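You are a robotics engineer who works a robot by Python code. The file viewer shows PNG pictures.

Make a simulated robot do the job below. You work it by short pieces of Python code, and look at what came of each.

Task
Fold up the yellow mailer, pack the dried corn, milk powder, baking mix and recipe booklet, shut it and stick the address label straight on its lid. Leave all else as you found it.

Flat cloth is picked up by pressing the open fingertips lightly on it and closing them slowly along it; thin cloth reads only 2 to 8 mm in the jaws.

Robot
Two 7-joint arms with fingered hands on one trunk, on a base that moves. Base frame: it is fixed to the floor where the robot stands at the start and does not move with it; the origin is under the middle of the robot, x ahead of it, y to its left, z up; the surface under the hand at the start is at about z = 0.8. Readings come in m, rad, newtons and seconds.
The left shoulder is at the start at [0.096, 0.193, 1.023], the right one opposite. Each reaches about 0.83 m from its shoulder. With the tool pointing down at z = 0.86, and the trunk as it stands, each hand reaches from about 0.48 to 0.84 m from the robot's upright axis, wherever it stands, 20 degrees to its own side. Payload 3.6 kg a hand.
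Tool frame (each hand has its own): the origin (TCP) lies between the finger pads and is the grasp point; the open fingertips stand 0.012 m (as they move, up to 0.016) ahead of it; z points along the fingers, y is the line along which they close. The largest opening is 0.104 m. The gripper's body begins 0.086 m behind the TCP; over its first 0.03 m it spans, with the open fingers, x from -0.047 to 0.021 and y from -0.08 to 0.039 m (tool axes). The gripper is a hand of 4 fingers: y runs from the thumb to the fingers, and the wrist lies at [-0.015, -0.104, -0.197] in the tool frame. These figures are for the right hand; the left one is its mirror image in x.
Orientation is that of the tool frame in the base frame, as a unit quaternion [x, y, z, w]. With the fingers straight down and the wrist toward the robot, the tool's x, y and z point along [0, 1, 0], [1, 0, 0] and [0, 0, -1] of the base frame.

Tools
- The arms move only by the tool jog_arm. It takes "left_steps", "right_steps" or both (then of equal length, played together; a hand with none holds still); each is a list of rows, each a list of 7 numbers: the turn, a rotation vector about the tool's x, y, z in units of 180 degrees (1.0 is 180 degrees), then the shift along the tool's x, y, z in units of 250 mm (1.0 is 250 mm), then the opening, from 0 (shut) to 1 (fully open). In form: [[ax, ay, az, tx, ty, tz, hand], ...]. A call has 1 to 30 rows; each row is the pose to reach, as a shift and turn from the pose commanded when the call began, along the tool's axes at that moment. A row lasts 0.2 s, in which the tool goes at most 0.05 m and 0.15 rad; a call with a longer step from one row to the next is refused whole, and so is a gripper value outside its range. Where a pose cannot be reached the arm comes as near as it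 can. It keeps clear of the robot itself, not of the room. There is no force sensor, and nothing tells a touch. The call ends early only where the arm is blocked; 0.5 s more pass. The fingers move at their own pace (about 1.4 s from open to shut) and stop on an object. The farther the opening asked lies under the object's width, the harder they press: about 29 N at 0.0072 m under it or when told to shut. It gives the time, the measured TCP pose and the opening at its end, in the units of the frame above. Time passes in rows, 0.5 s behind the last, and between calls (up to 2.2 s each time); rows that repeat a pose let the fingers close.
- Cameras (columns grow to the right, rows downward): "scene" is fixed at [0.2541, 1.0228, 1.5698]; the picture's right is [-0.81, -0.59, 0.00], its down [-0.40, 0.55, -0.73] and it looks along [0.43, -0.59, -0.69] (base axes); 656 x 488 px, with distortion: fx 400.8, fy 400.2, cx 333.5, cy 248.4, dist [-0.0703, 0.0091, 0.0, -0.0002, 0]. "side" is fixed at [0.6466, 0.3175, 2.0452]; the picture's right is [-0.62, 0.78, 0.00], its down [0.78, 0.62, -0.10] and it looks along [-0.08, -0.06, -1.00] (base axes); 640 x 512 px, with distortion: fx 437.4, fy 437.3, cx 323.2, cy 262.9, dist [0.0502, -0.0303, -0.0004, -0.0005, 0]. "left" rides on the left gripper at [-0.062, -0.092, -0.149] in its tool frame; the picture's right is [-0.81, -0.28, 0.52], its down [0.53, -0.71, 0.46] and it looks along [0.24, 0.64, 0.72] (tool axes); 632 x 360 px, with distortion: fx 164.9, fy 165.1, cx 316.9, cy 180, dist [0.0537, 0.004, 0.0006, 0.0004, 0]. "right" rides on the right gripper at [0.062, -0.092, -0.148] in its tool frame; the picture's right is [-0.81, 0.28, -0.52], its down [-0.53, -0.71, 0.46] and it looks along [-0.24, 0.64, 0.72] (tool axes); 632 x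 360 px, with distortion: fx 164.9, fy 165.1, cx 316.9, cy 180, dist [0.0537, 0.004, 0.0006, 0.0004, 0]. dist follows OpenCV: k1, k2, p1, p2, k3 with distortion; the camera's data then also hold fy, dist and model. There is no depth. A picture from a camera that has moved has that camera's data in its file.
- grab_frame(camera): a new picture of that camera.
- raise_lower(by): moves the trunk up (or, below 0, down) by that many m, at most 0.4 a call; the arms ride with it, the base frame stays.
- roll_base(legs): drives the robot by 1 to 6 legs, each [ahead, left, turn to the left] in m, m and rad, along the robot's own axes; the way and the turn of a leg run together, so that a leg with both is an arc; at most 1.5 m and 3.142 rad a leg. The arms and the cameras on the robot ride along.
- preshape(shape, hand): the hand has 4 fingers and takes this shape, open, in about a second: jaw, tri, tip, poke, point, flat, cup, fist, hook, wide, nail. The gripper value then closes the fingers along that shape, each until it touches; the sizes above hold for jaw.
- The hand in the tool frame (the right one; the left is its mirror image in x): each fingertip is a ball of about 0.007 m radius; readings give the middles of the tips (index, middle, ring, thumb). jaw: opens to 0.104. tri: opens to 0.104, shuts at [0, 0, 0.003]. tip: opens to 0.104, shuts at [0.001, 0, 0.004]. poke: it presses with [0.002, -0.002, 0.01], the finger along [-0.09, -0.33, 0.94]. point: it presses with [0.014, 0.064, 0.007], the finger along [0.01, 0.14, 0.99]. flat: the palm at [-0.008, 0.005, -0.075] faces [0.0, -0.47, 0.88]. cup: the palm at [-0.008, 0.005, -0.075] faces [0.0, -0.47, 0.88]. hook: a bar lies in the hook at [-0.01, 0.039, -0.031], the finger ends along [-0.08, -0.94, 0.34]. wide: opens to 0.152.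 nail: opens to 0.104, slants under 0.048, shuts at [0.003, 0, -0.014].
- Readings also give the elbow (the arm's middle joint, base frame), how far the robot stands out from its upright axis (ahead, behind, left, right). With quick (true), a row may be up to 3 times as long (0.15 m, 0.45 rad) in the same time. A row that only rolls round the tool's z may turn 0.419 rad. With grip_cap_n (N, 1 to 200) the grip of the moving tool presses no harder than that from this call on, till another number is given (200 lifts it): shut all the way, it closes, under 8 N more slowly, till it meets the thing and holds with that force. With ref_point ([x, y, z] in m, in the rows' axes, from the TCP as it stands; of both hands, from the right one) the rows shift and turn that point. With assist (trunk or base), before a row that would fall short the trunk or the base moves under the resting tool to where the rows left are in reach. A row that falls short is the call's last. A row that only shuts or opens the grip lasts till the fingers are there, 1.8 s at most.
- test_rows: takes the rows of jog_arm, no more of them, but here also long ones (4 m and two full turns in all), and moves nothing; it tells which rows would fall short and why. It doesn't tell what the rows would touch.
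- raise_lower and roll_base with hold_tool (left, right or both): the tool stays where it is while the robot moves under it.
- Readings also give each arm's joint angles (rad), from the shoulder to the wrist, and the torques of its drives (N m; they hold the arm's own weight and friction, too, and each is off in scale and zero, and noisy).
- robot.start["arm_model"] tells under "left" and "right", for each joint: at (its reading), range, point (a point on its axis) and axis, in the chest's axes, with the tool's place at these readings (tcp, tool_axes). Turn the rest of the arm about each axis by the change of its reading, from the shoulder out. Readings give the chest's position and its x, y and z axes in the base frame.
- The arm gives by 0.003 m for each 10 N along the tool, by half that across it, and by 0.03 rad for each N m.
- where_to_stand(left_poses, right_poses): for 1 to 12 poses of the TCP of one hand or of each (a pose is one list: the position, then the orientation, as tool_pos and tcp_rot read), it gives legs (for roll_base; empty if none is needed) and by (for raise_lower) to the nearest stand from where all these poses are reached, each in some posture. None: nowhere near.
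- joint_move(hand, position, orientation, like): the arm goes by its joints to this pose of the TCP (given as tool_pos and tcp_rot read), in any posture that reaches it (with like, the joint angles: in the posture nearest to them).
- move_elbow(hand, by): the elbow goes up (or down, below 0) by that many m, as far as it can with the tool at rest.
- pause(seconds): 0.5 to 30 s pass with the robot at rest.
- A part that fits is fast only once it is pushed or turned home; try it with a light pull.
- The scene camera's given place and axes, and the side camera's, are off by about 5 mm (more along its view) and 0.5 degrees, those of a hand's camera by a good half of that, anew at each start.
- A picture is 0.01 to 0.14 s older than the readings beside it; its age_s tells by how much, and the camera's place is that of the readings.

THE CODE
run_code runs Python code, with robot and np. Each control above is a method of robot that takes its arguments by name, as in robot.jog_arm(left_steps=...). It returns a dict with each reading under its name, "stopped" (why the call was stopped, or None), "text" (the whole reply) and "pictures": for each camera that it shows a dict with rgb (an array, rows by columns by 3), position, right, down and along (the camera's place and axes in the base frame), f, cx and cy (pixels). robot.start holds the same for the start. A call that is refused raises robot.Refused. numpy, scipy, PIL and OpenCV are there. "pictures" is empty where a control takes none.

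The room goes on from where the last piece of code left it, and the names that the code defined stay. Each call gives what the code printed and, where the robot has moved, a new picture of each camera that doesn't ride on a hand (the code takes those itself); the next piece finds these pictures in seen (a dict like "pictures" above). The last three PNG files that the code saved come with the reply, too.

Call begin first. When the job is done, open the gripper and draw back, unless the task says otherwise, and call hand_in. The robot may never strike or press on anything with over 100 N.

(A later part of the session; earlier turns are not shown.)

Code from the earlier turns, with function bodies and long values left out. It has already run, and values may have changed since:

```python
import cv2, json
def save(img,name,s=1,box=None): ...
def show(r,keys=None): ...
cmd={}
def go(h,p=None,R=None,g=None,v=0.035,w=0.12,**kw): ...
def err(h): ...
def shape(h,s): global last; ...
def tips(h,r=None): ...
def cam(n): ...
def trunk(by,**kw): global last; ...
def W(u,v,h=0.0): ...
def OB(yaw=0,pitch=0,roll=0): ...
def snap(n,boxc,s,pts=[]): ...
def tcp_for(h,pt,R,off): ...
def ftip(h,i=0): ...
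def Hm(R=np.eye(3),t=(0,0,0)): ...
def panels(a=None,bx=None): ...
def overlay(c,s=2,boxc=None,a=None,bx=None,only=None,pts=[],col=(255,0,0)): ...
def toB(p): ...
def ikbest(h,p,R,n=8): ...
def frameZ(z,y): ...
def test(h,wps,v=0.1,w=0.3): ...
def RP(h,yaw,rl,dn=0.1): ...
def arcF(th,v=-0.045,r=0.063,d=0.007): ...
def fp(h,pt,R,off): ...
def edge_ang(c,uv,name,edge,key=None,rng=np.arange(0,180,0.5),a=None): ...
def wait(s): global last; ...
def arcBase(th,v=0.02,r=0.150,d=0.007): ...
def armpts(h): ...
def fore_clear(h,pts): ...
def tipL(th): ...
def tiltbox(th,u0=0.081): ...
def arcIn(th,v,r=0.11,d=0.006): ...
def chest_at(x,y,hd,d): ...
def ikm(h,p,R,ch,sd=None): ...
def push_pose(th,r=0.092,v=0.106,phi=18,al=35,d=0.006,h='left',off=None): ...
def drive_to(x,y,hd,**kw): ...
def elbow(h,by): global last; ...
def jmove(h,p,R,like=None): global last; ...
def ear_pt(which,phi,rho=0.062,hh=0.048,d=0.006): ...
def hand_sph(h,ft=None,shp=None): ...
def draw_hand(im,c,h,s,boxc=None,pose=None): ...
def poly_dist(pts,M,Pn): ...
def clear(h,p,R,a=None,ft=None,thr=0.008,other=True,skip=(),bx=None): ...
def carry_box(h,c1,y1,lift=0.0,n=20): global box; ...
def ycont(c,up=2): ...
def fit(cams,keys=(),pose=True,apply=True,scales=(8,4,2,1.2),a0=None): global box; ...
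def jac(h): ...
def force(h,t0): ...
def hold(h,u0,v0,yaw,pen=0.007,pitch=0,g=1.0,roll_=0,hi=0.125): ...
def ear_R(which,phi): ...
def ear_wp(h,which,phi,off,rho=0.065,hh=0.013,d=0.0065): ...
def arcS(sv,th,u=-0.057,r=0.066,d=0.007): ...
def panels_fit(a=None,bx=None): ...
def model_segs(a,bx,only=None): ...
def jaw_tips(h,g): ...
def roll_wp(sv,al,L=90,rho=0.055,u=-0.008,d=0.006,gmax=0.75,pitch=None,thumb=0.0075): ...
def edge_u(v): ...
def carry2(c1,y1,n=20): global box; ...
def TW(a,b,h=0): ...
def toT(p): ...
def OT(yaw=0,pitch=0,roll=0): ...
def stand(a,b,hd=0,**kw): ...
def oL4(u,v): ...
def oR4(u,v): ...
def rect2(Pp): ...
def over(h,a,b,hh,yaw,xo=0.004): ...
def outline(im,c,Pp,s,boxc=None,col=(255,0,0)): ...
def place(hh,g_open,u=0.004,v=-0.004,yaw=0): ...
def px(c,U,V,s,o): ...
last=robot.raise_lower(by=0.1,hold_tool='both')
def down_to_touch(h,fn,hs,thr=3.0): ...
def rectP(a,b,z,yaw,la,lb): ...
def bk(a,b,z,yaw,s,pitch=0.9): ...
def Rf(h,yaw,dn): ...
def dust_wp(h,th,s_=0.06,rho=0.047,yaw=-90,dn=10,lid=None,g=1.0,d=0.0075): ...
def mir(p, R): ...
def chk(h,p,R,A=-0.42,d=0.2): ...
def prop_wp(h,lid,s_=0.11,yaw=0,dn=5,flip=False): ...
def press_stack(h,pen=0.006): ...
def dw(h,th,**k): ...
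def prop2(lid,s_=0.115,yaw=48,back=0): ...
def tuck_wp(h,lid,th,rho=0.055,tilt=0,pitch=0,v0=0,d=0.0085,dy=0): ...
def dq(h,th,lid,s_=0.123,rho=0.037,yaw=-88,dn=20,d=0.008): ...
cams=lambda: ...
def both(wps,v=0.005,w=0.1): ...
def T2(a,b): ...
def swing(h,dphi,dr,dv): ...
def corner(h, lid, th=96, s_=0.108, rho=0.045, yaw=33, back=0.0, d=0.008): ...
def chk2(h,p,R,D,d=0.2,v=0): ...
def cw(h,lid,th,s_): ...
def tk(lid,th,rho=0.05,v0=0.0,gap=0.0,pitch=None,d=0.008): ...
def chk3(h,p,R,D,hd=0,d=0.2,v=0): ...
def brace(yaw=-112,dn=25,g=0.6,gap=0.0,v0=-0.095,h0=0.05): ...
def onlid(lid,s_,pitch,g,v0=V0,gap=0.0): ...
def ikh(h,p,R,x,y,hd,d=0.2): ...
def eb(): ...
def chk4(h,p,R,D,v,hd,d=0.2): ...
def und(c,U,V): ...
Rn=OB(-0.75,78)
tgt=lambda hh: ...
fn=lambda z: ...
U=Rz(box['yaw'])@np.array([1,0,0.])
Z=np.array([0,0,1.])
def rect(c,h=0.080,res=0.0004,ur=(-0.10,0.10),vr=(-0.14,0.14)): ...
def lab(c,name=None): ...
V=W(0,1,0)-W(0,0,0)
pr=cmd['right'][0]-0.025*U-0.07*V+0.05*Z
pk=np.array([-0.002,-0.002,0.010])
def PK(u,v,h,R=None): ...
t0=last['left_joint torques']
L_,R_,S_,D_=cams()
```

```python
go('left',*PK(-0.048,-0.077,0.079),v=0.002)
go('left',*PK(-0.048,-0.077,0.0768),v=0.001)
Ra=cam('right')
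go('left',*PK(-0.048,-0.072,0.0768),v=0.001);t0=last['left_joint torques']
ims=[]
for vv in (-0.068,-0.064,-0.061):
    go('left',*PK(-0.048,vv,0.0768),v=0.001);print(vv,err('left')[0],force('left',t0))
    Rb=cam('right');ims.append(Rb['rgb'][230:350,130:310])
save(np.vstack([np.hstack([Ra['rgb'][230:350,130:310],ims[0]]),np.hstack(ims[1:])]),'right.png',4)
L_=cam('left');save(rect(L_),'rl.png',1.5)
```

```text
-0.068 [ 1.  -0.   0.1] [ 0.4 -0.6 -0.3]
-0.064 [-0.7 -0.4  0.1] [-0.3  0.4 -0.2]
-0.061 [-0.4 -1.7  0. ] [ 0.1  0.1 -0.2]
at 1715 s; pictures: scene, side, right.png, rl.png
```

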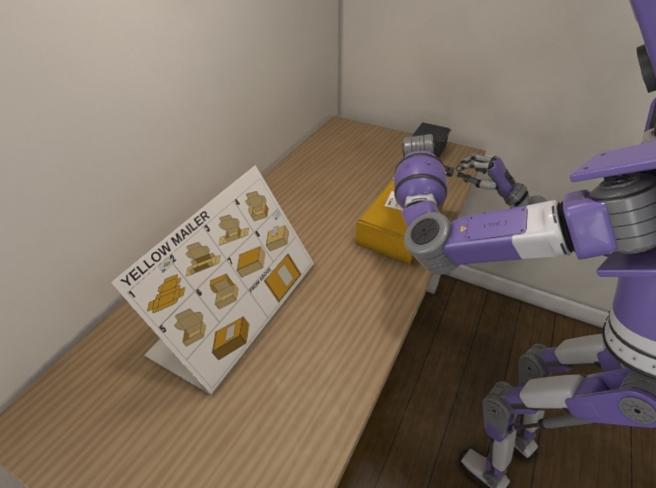

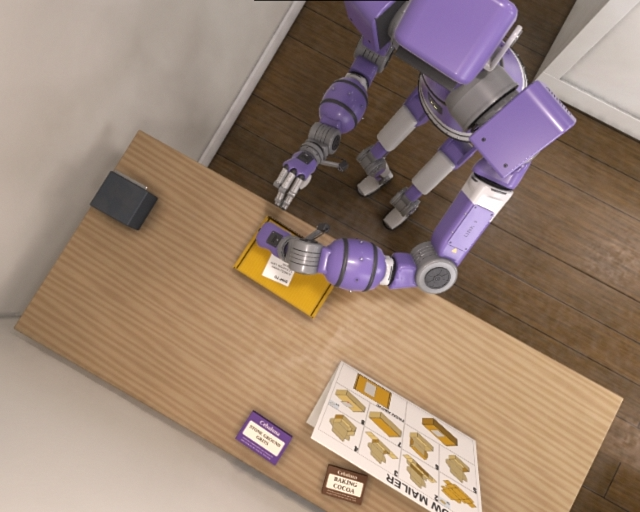

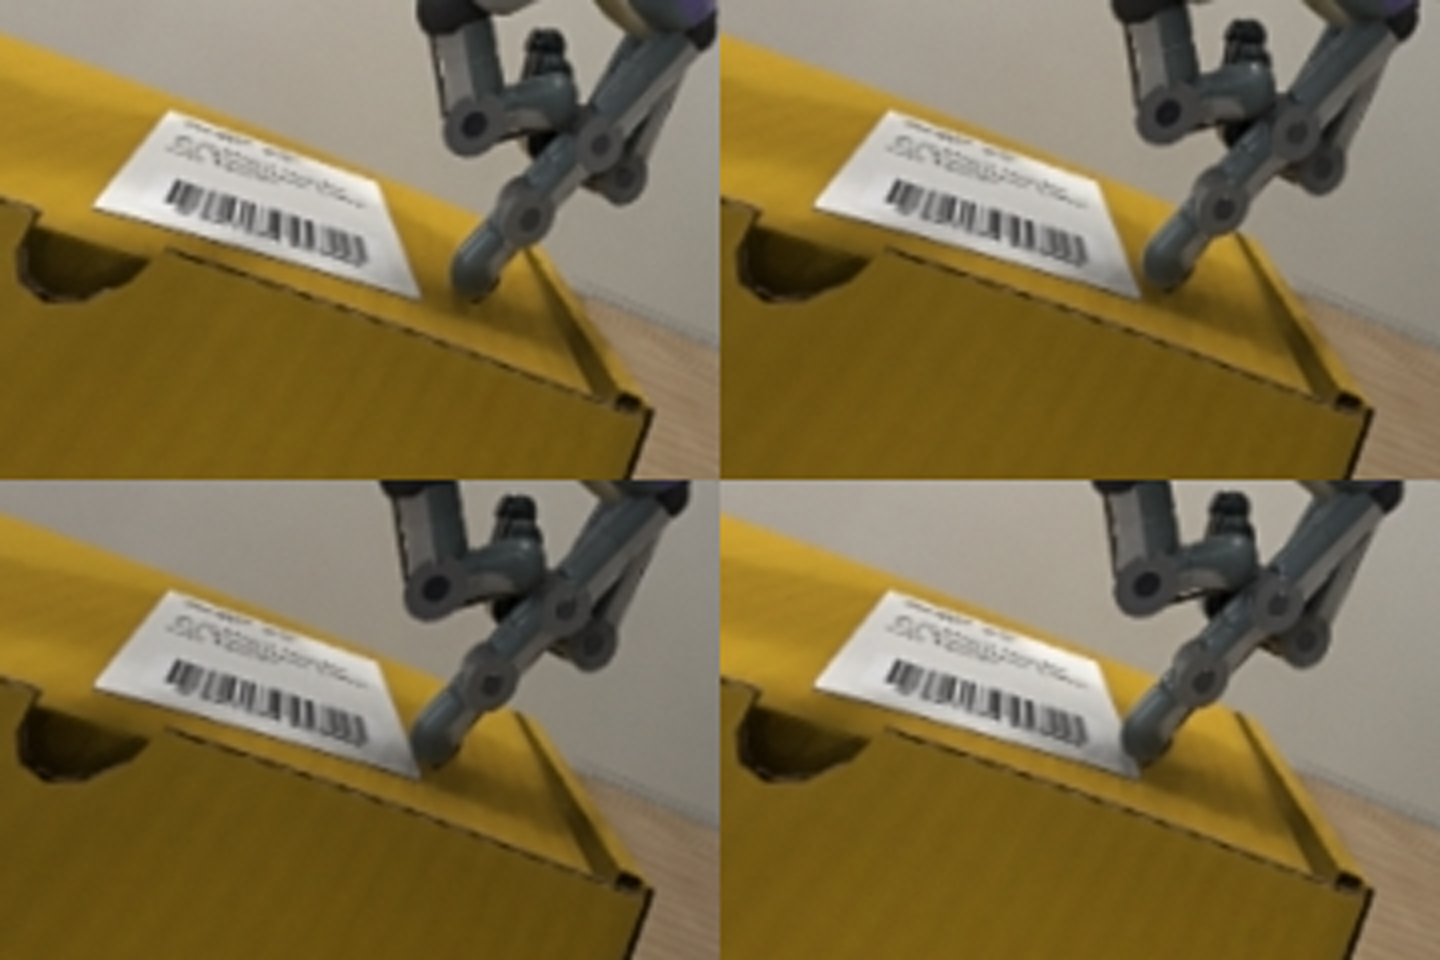

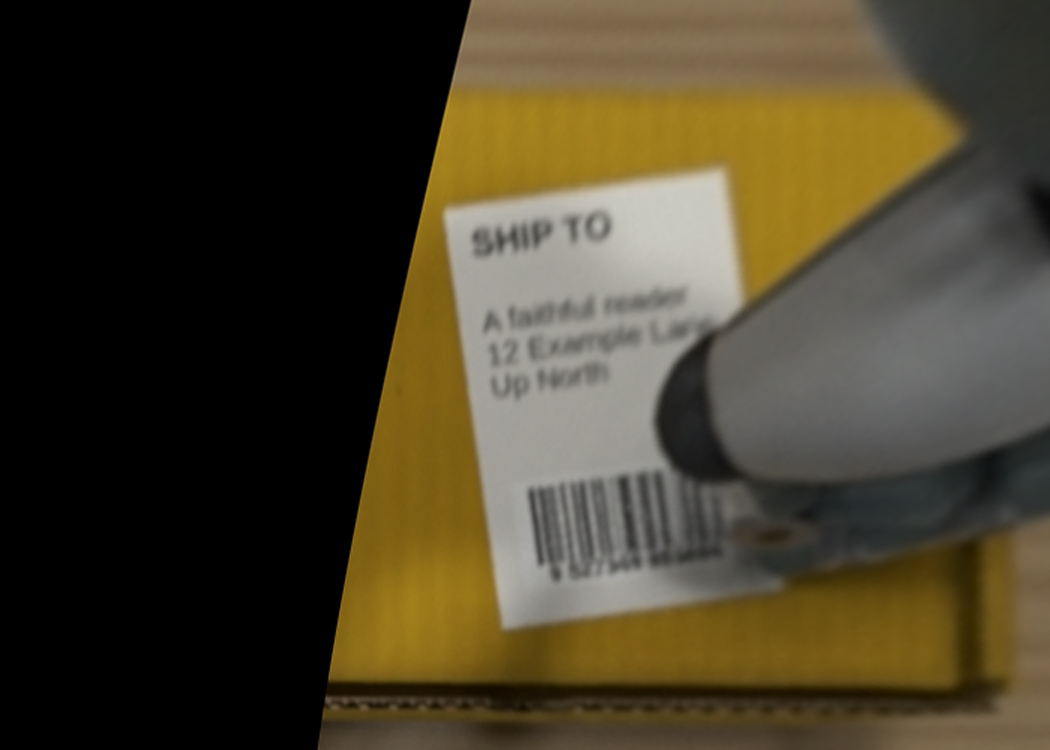

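```python
ims=[]
for vv in (-0.058,-0.055,-0.052,-0.049):
    go('left',*PK(-0.048,vv,0.0768),v=0.001);print(vv,err('left')[0],force('left',t0),np.round(toB(tips('left')[0]),4))
    Rb=cam('right');ims.append(Rb['rgb'][230:350,130:310])
save(np.vstack([np.hstack(ims[:2]),np.hstack(ims[2:])]),'right.png',4)
L_=cam('left');save(rect(L_),'rl.png',1.5)
```

```text
-0.058 [-0.4 -1.2  0.2] [ 0.9  0.3 -0.2] [-0.0487 -0.0608  0.0836]
-0.055 [ 0.3 -1.1 -0.3] [-0.3  0.7 -0.2] [-0.0479 -0.0578  0.0831]
-0.052 [-0.2 -0.7 -1. ] [-0.1  0.8  0. ] [-0.0484 -0.0544  0.0824]
-0.049 [ 1.3 -0.6  0.9] [-0.4  0.9 -0.1] [-0.0469 -0.0515  0.0843]
at 1719 s; pictures: scene, side, right.png, rl.png
```

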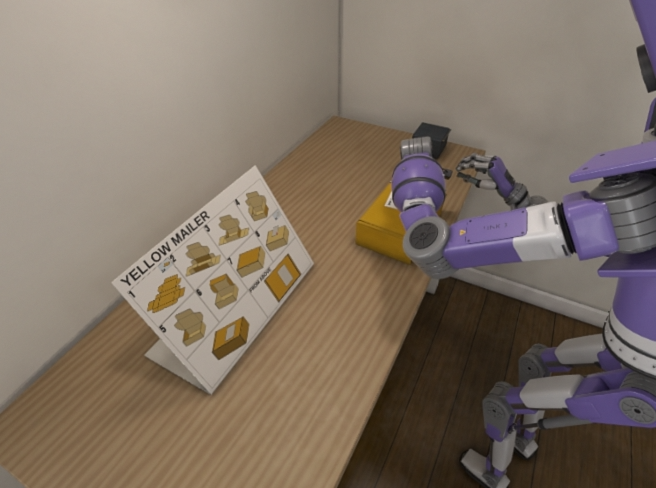

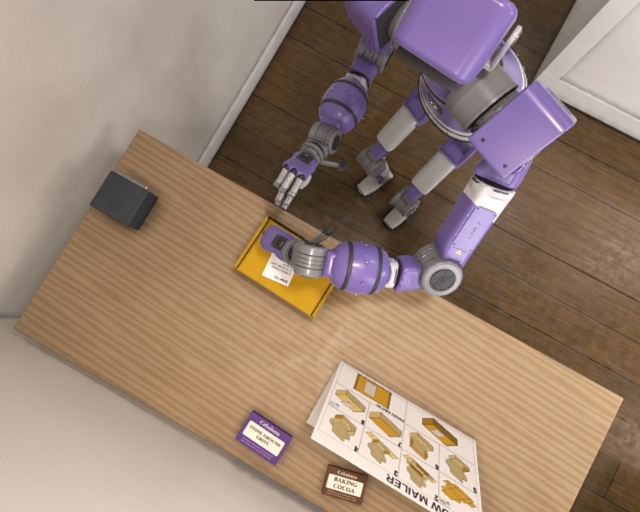

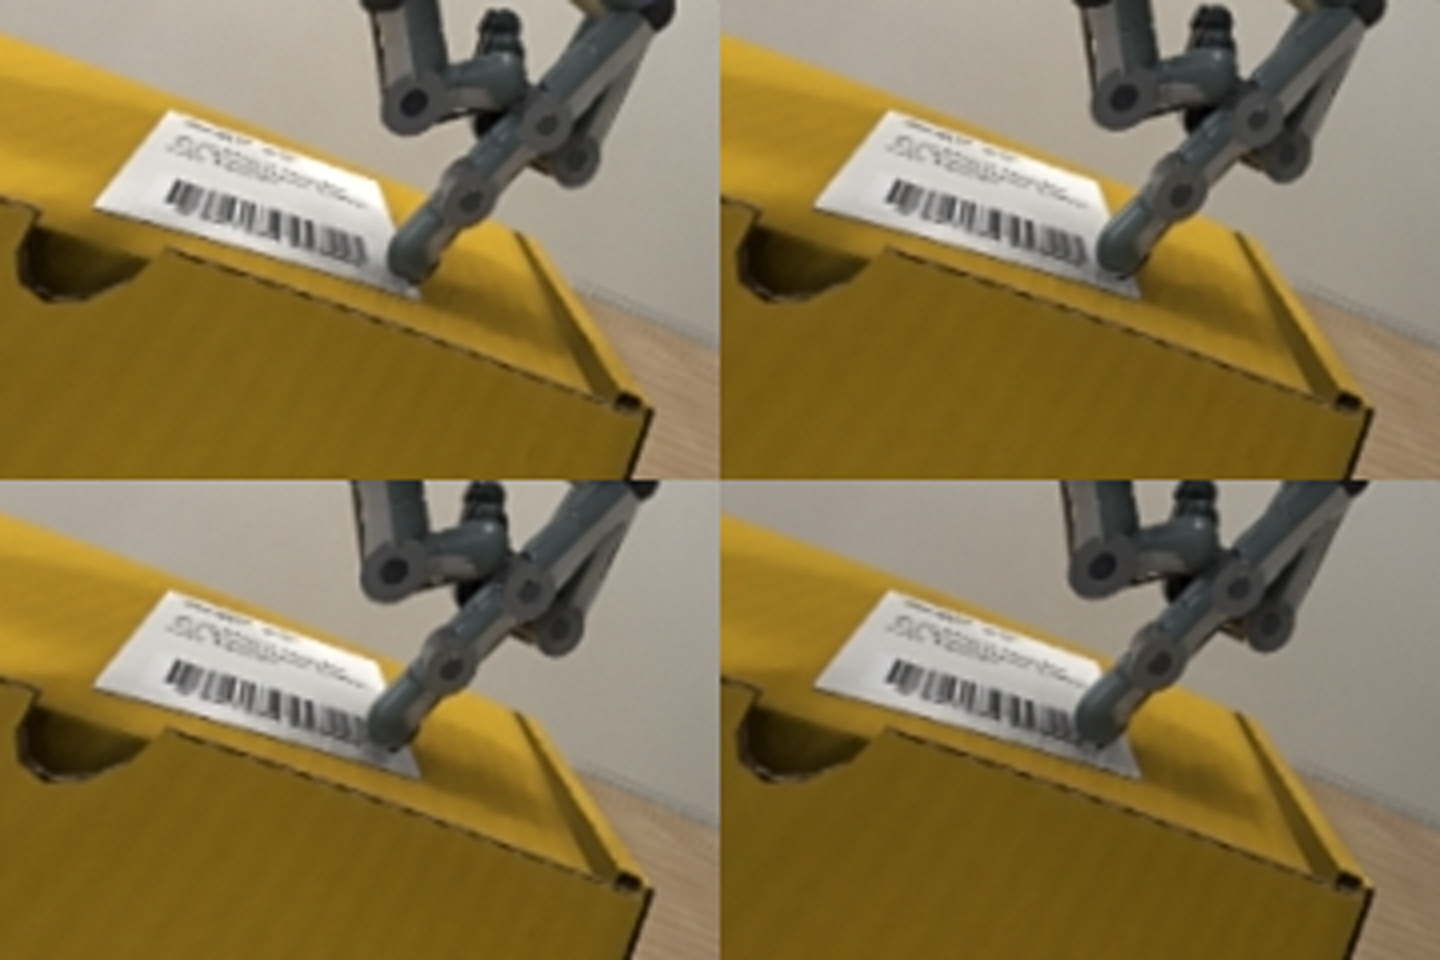

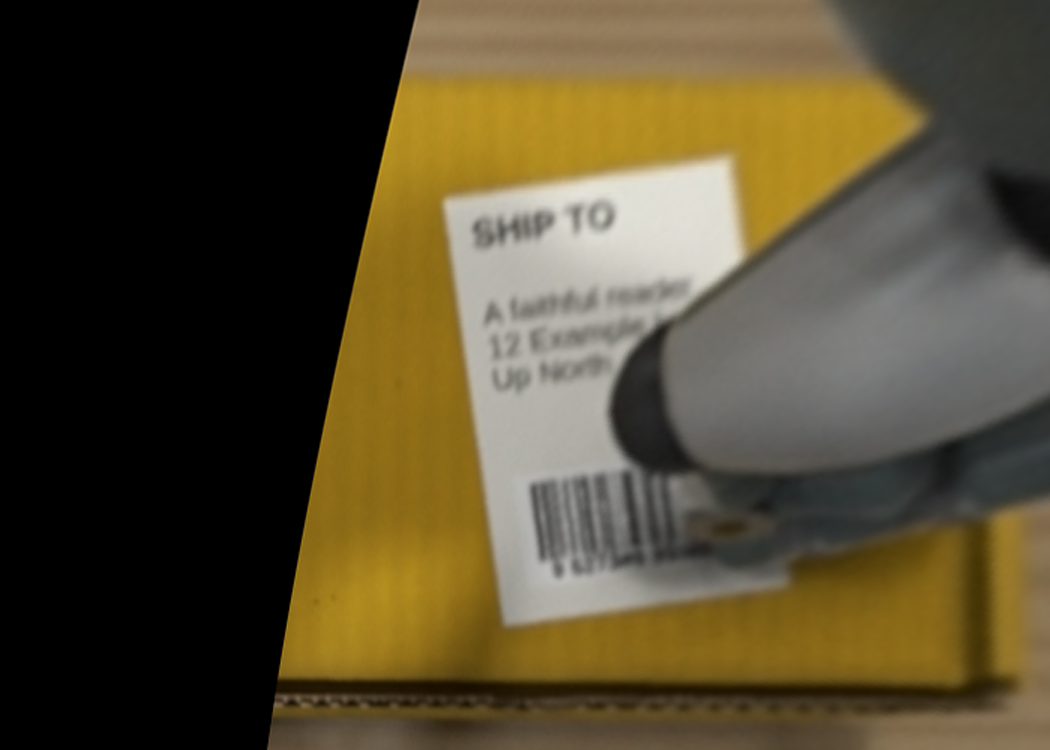

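```python
def corner(c):
    b=c['rgb'][250:300,140:230,2].astype(float);return b
def shift(c0,c1):
    a=c0['rgb'][255:300,148:200].astype('float32').mean(2);b=c1['rgb'][255:300,148:200].astype('float32').mean(2)
    return round(float(np.abs(a-b).mean()),2)
Rref=cam('right')
ims=[]
for hh in (0.0761,0.0754,0.0747):
    go('left',*PK(-0.048,cmd_v if False else -0.050,0.081),v=0.003)
    go('left',*PK(-0.048,-0.070,0.081),v=0.006)
    go('left',*PK(-0.048,-0.070,0.0785),v=0.002);t0=last['left_joint torques']
    go('left',*PK(-0.048,-0.070,hh),v=0.001);f1=force('left',t0)
    go('left',*PK(-0.048,-0.060,hh),v=0.001);f2=force('left',t0)
    go('left',*PK(-0.048,-0.054,hh),v=0.001);f3=force('left',t0)
    Rb=cam('right');ims.append(Rb['rgb'][230:350,130:310]);s=shift(Rref,Rb)
    print(hh,f1,f2,f3,err('left')[0],s)
    if s>5: break
ims=[Rref['rgb'][230:350,130:310]]+ims
while len(ims)<4: ims.append(ims[-1]*0)
save(np.vstack([np.hstack(ims[:2]),np.hstack(ims[2:])]),'right.png',4)
L_=cam('left');save(rect(L_),'rl.png',1.5)
```

```text
0.0761 [ 0.7 -0.6 -0.9] [-0.6  3.2  1.5] [-0.6  2.9  1.3] [-0.6 -0.6  0.6] 20.2
at 1726 s; pictures: scene, side, right.png, rl.png
```

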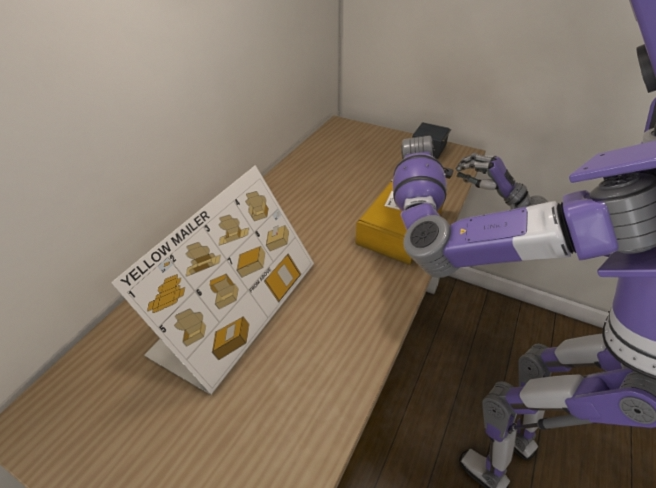

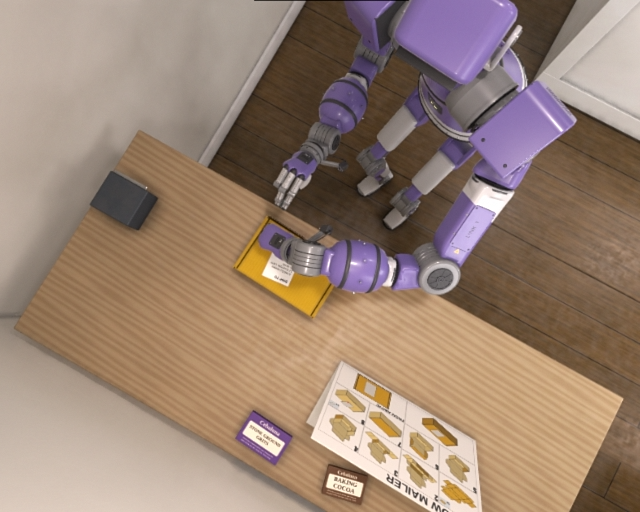

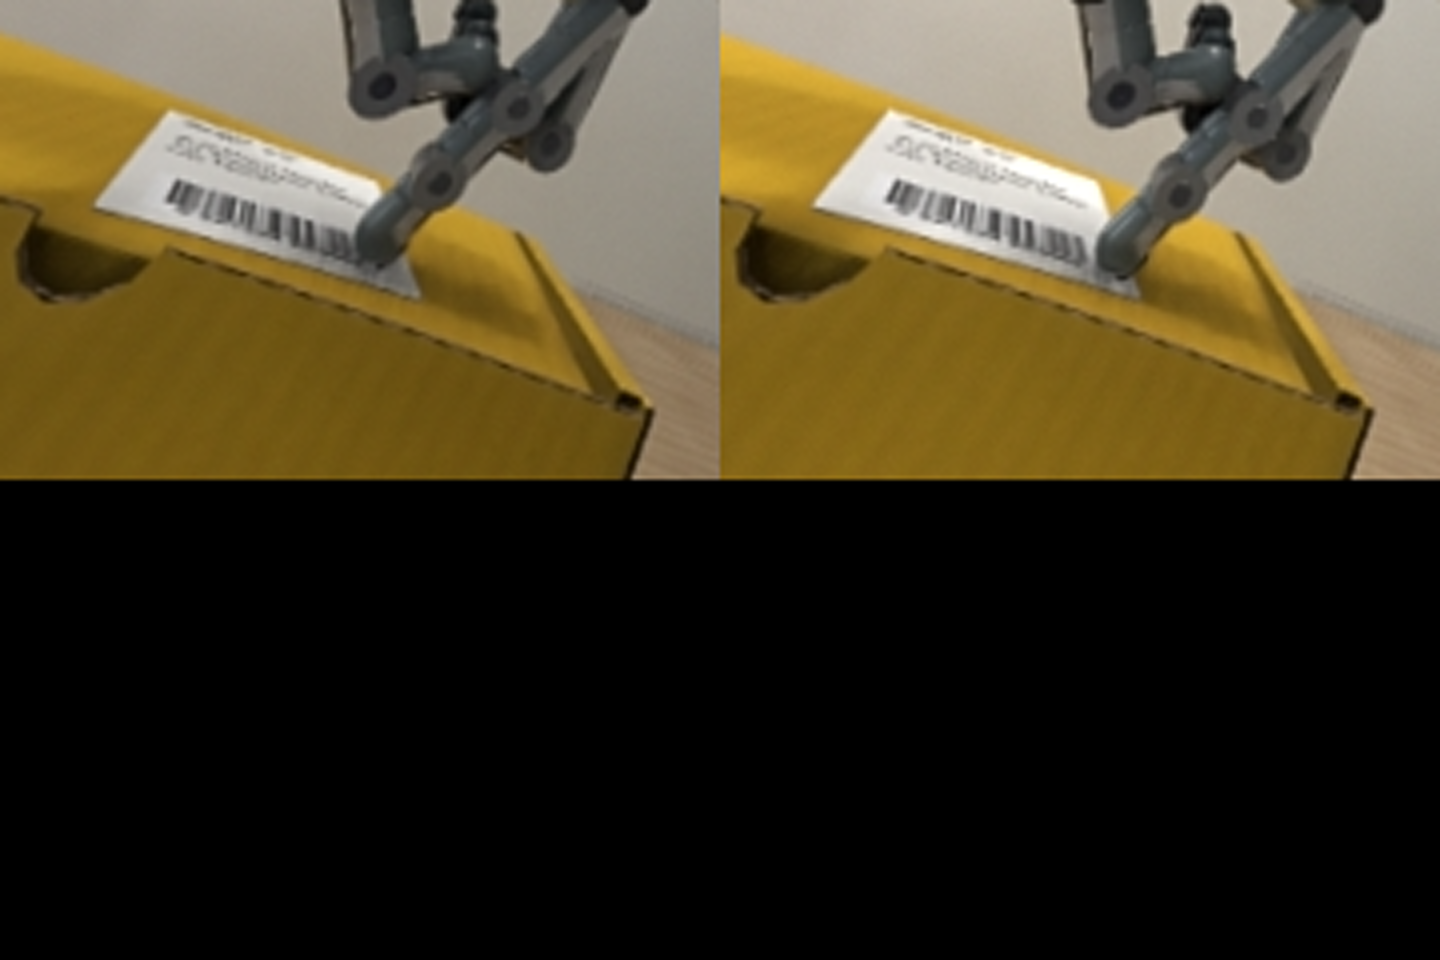

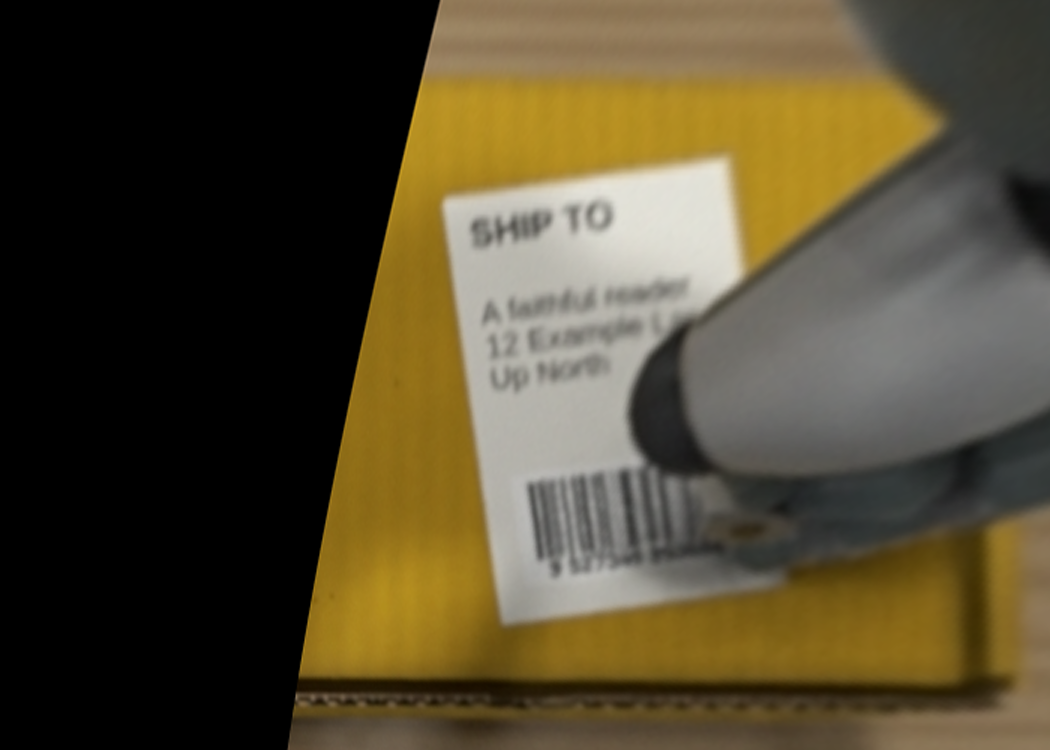

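```python
def lmask(c):
    a=c['rgb'][250:300,140:185].astype(float);r=a[...,2]/(a[...,0]+1)
    m=np.clip((r-0.3)/0.5,0,1)
    return round(float(m[18:40].sum()),1)
print(lmask(Rref),lmask(Rb),lmask(Ra))
ims=[]
for hh in (0.0754,0.0747,0.0740):
    go('left',*PK(-0.048,-0.054,0.081),v=0.003)
    go('left',*PK(-0.048,-0.070,0.081),v=0.006)
    go('left',*PK(-0.048,-0.068,0.0785),v=0.002);t0=last['left_joint torques']
    go('left',*PK(-0.048,-0.066,hh),v=0.001);f1=force('left',t0)
    go('left',*PK(-0.048,-0.060,hh),v=0.001);f2=force('left',t0)
    go('left',*PK(-0.048,-0.054,hh),v=0.001);f3=force('left',t0)
    Rb=cam('right');ims.append(Rb['rgb'][230:350,130:310]);s=lmask(Rb)-lmask(Rref)
    print(hh,f1,f2,f3,err('left')[0],s)
    if abs(s)>20: break
ims=[Rref['rgb'][230:350,130:310]]+ims
while len(ims)<4: ims.append(ims[-1]*0)
save(np.vstack([np.hstack(ims[:2]),np.hstack(ims[2:])]),'right.png',4)
L_=cam('left');save(rect(L_),'rl.png',1.5)
```

```text
518.7 523.0 525.2
0.0754 [ 1.4 -0.7 -2.8] [ 0.7 -0.1 -1.5] [-1.1  2.8 -2.8] [-0.4 -0.7  1. ] 68.19999999999993
at 1733 s; pictures: scene, side, right.png, rl.png
```

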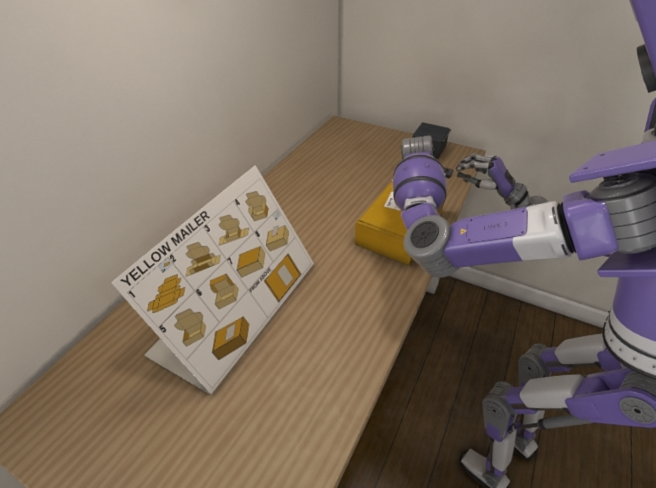

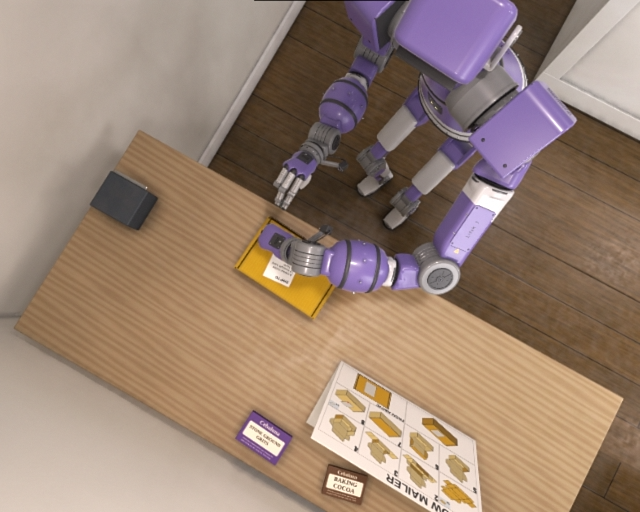

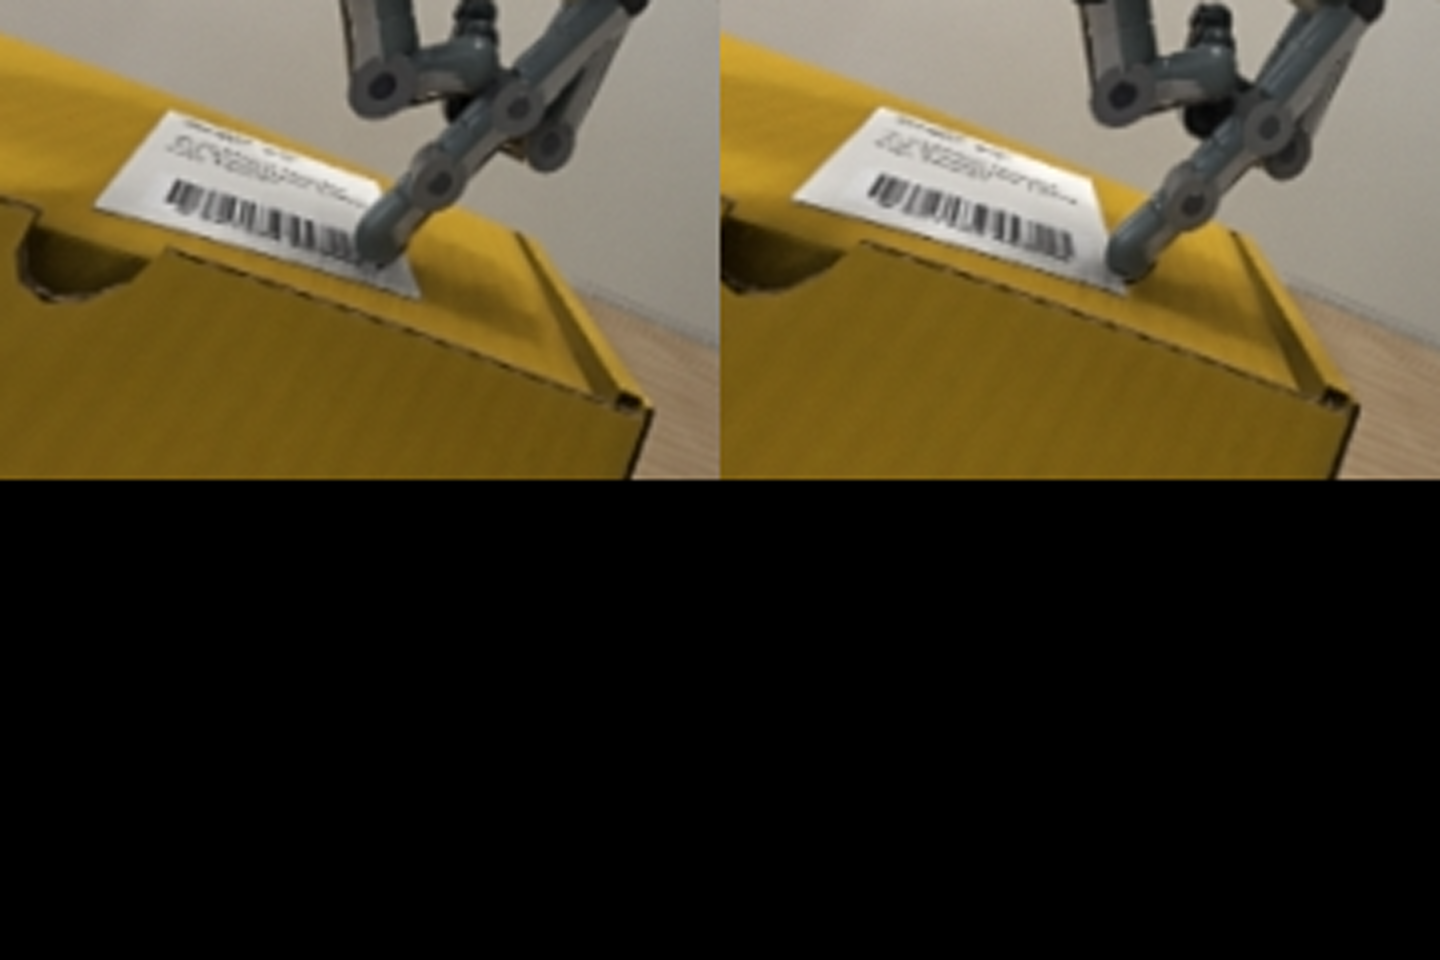

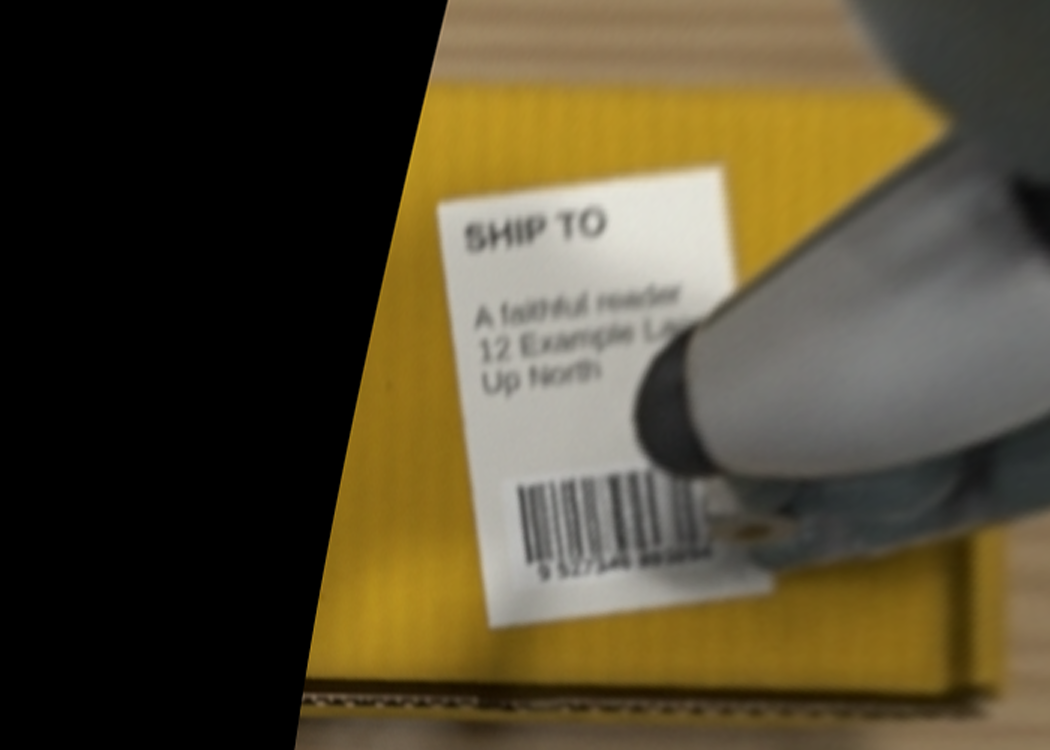

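```python
go('left',*PK(-0.048,-0.057,0.083),v=0.003)
go('left',*PK(-0.048,-0.057,0.11),v=0.015)
Rb=cam('right')
go('left',*PK(0.04,0.10,0.16,OB(-60,15)),v=0.03)
L_,R_,S_,D_=cams()
print(lab(D_,'rs.png'));print(lab(L_,'rl.png'))
save(Rb['rgb'],'right.png',8,(130,200,310,330))
```

```text
{'u': -0.007, 'v': -0.0165, 'w': 0.0773, 'l': 0.1149, 'yaw': 6.91}
{'u': -0.0044, 'v': -0.0191, 'w': 0.0789, 'l': 0.1154, 'yaw': 6.91}
at 1736 s; pictures: scene, side, rs.png, rl.png, right.png
```

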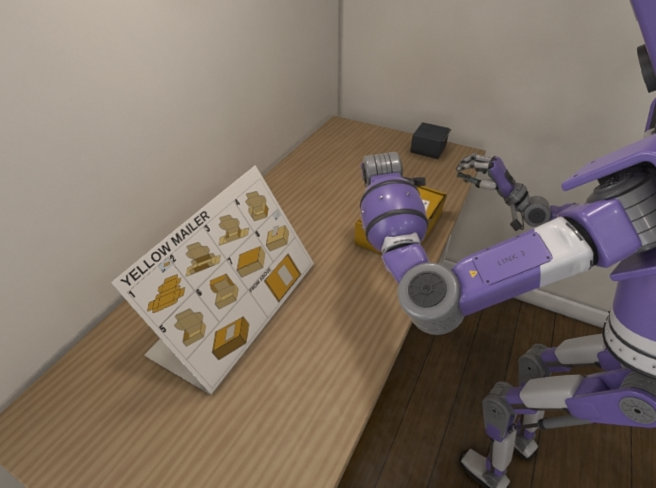

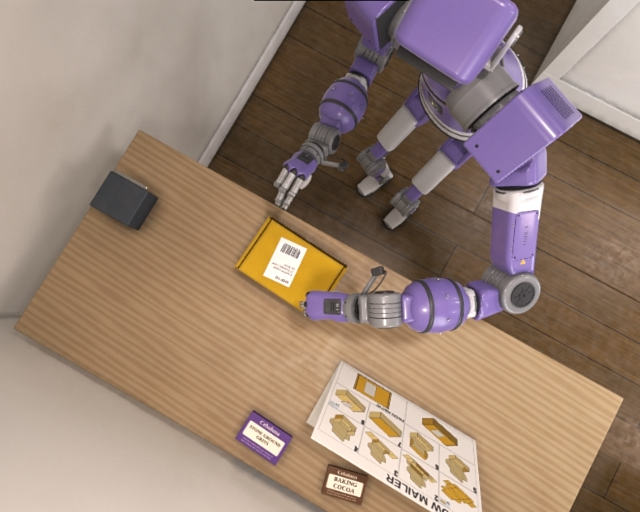

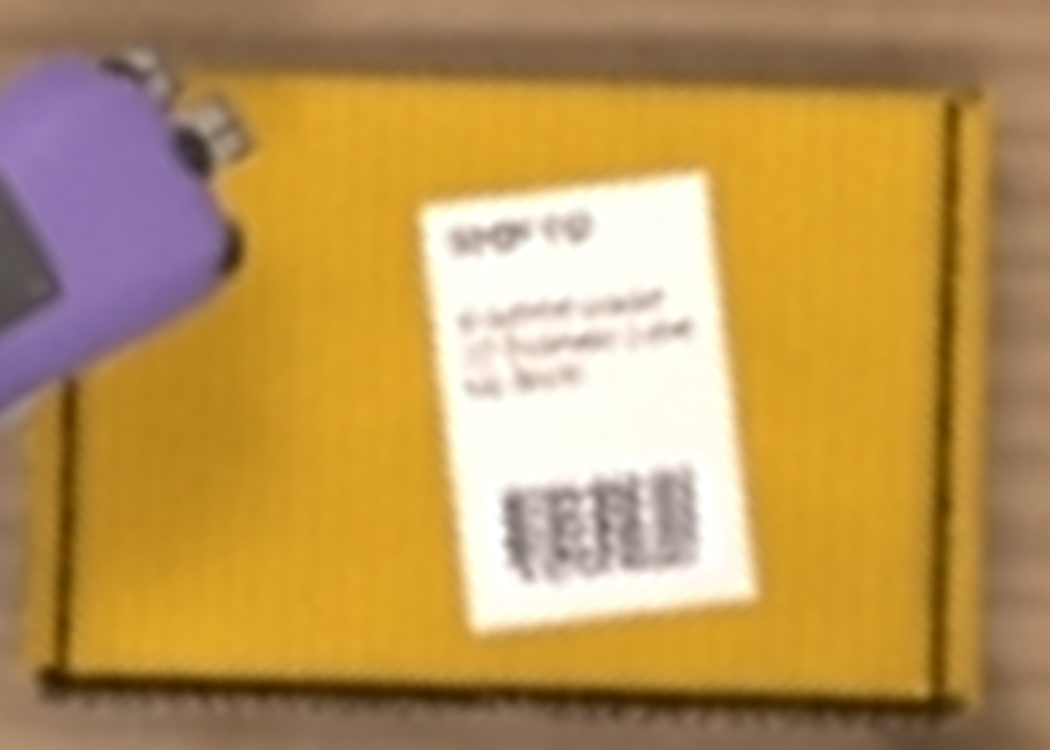

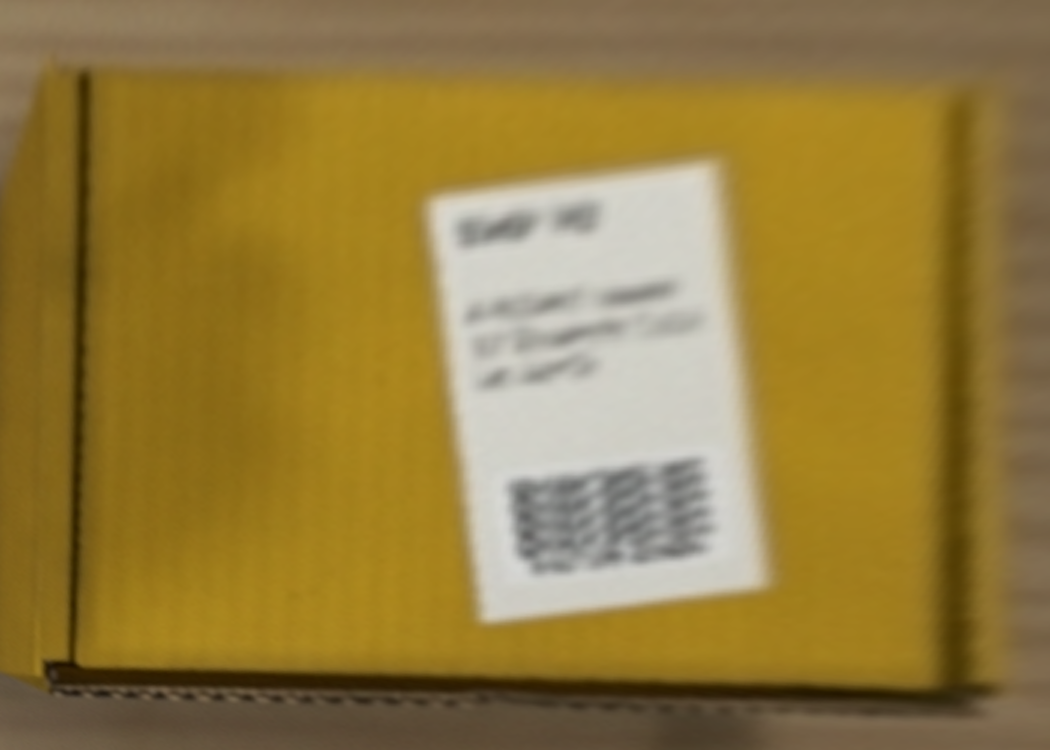

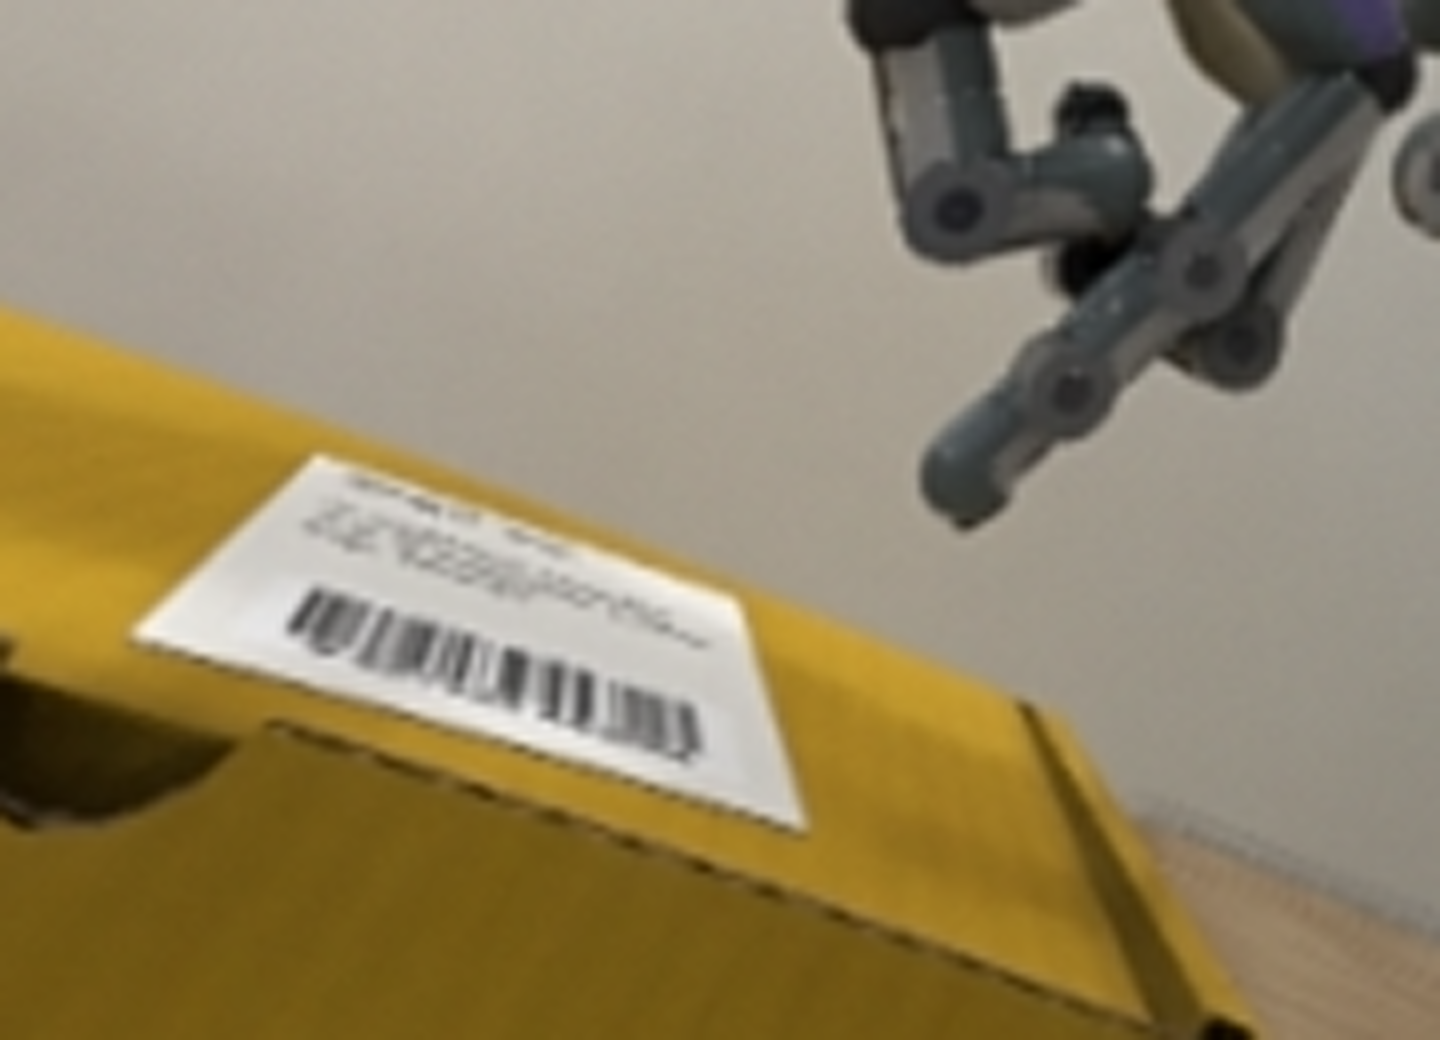

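```python
Rh=OB(70,20)
print(test('right',[(W(0.0,-0.15,0.2),OB(30,45),0),(W(0.045,-0.095,0.15),Rh,0),(W(0.045,-0.095,0.09),Rh,0)])['text'])
shape('right','jaw')
go('right',W(-0.04,-0.15,0.2),OB(30,45),0.0,v=0.03)
go('right',W(0.045,-0.09,0.14),Rh,0.0,v=0.03)
show(last)
zr=down_to_touch('right',lambda z:(W(0.045,-0.09,z),Rh),[0.104,0.098,0.095,0.092,0.090,0.088,0.086,0.084,0.082],thr=11)
print([np.round(toB(t),4) for t in tips('right')])
L_,R_,S_,D_=cams()
save(L_['rgb'],'left.png',6,(315,80,495,260));save(R_['rgb'],'right.png',2)
```

```text
7 right hand would fall short: row 7 (row 7: the arm is stretched; short by 0.051 m and 0.0 rad; the last pose is in reach with the trunk moved by -0.05 m; with assist the robot looks for a place from which the rows are in reach)
right fingertips at the last pose, as now bent (base frame): [[0.673, 0.104, 0.896], [0.691, 0.101, 0.895], [0.698, 0.061, 0.946], [0.677, 0.082, 0.888]]
right hand would fall short: row 7 (row 7: the arm is stretched; short by 0.051 m and 0.0 rad; the last pose is in reach with the trunk moved by -0.05 m; with assist the robot looks for a place from which the rows are in reach)
right fingertips at the last pose, as now bent (base frame): [[0.673, 0.104, 0.896], [0.691, 0.101, 0.895], [0.698, 0.061, 0.946], [0.677, 0.082, 0.888]]
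left [0.6518 0.288  0.9764] [0.941 0.314 0.039 0.123] w 0.0004 q [ 1.1   0.94 -0.64  1.81  1.24 -0.92 -0.13] elb [0.36 0.61 1.08]
right [0.6781 0.097  0.9451] [0.114 0.978 0.175 0.022] w 0.0002 q [ 1.86  0.02 -2.4   0.27  0.27  1.28  1.39] elb [ 0.37 -0.03  1.16]
chest [0.1018, 0.226, 1.2271] 23.4 trav [-0.449, 0.087] base [0.0616, 0.2348, -0.242] stop None
0.098 [-1.7  0.1 30.1] [ 1.1 -0.3 -1.5]
0.095 [-2.   0.6 32.1] [-1.3 -0.9  1. ]
0.092 [-2.   0.4 35.3] [-0.1 -0.6  0.4]
0.09 [-1.8  1.4 35.5] [-1.  -0.9  0.7]
0.088 [-2.9  1.1 35.1] [-1.1 -0.9  1.5]
0.086 [-4.2 -0.2 35. ] [ 0.5  0.4 -0.7]
0.084 [-3.9  0.4 35.5] [-0.2  0.2 -0.4]
0.082 [-4.   0.5 37.5] [-0.9 -0.9  0.8]
[array([ 0.0353, -0.0837,  0.1168]), array([ 0.0496, -0.0876,  0.1172]), array([ 0.0677, -0.0949,  0.122 ]), array([ 0.0425, -0.0888,  0.1206])]
at 1749 s; pictures: scene, side, left.png, right.png
```

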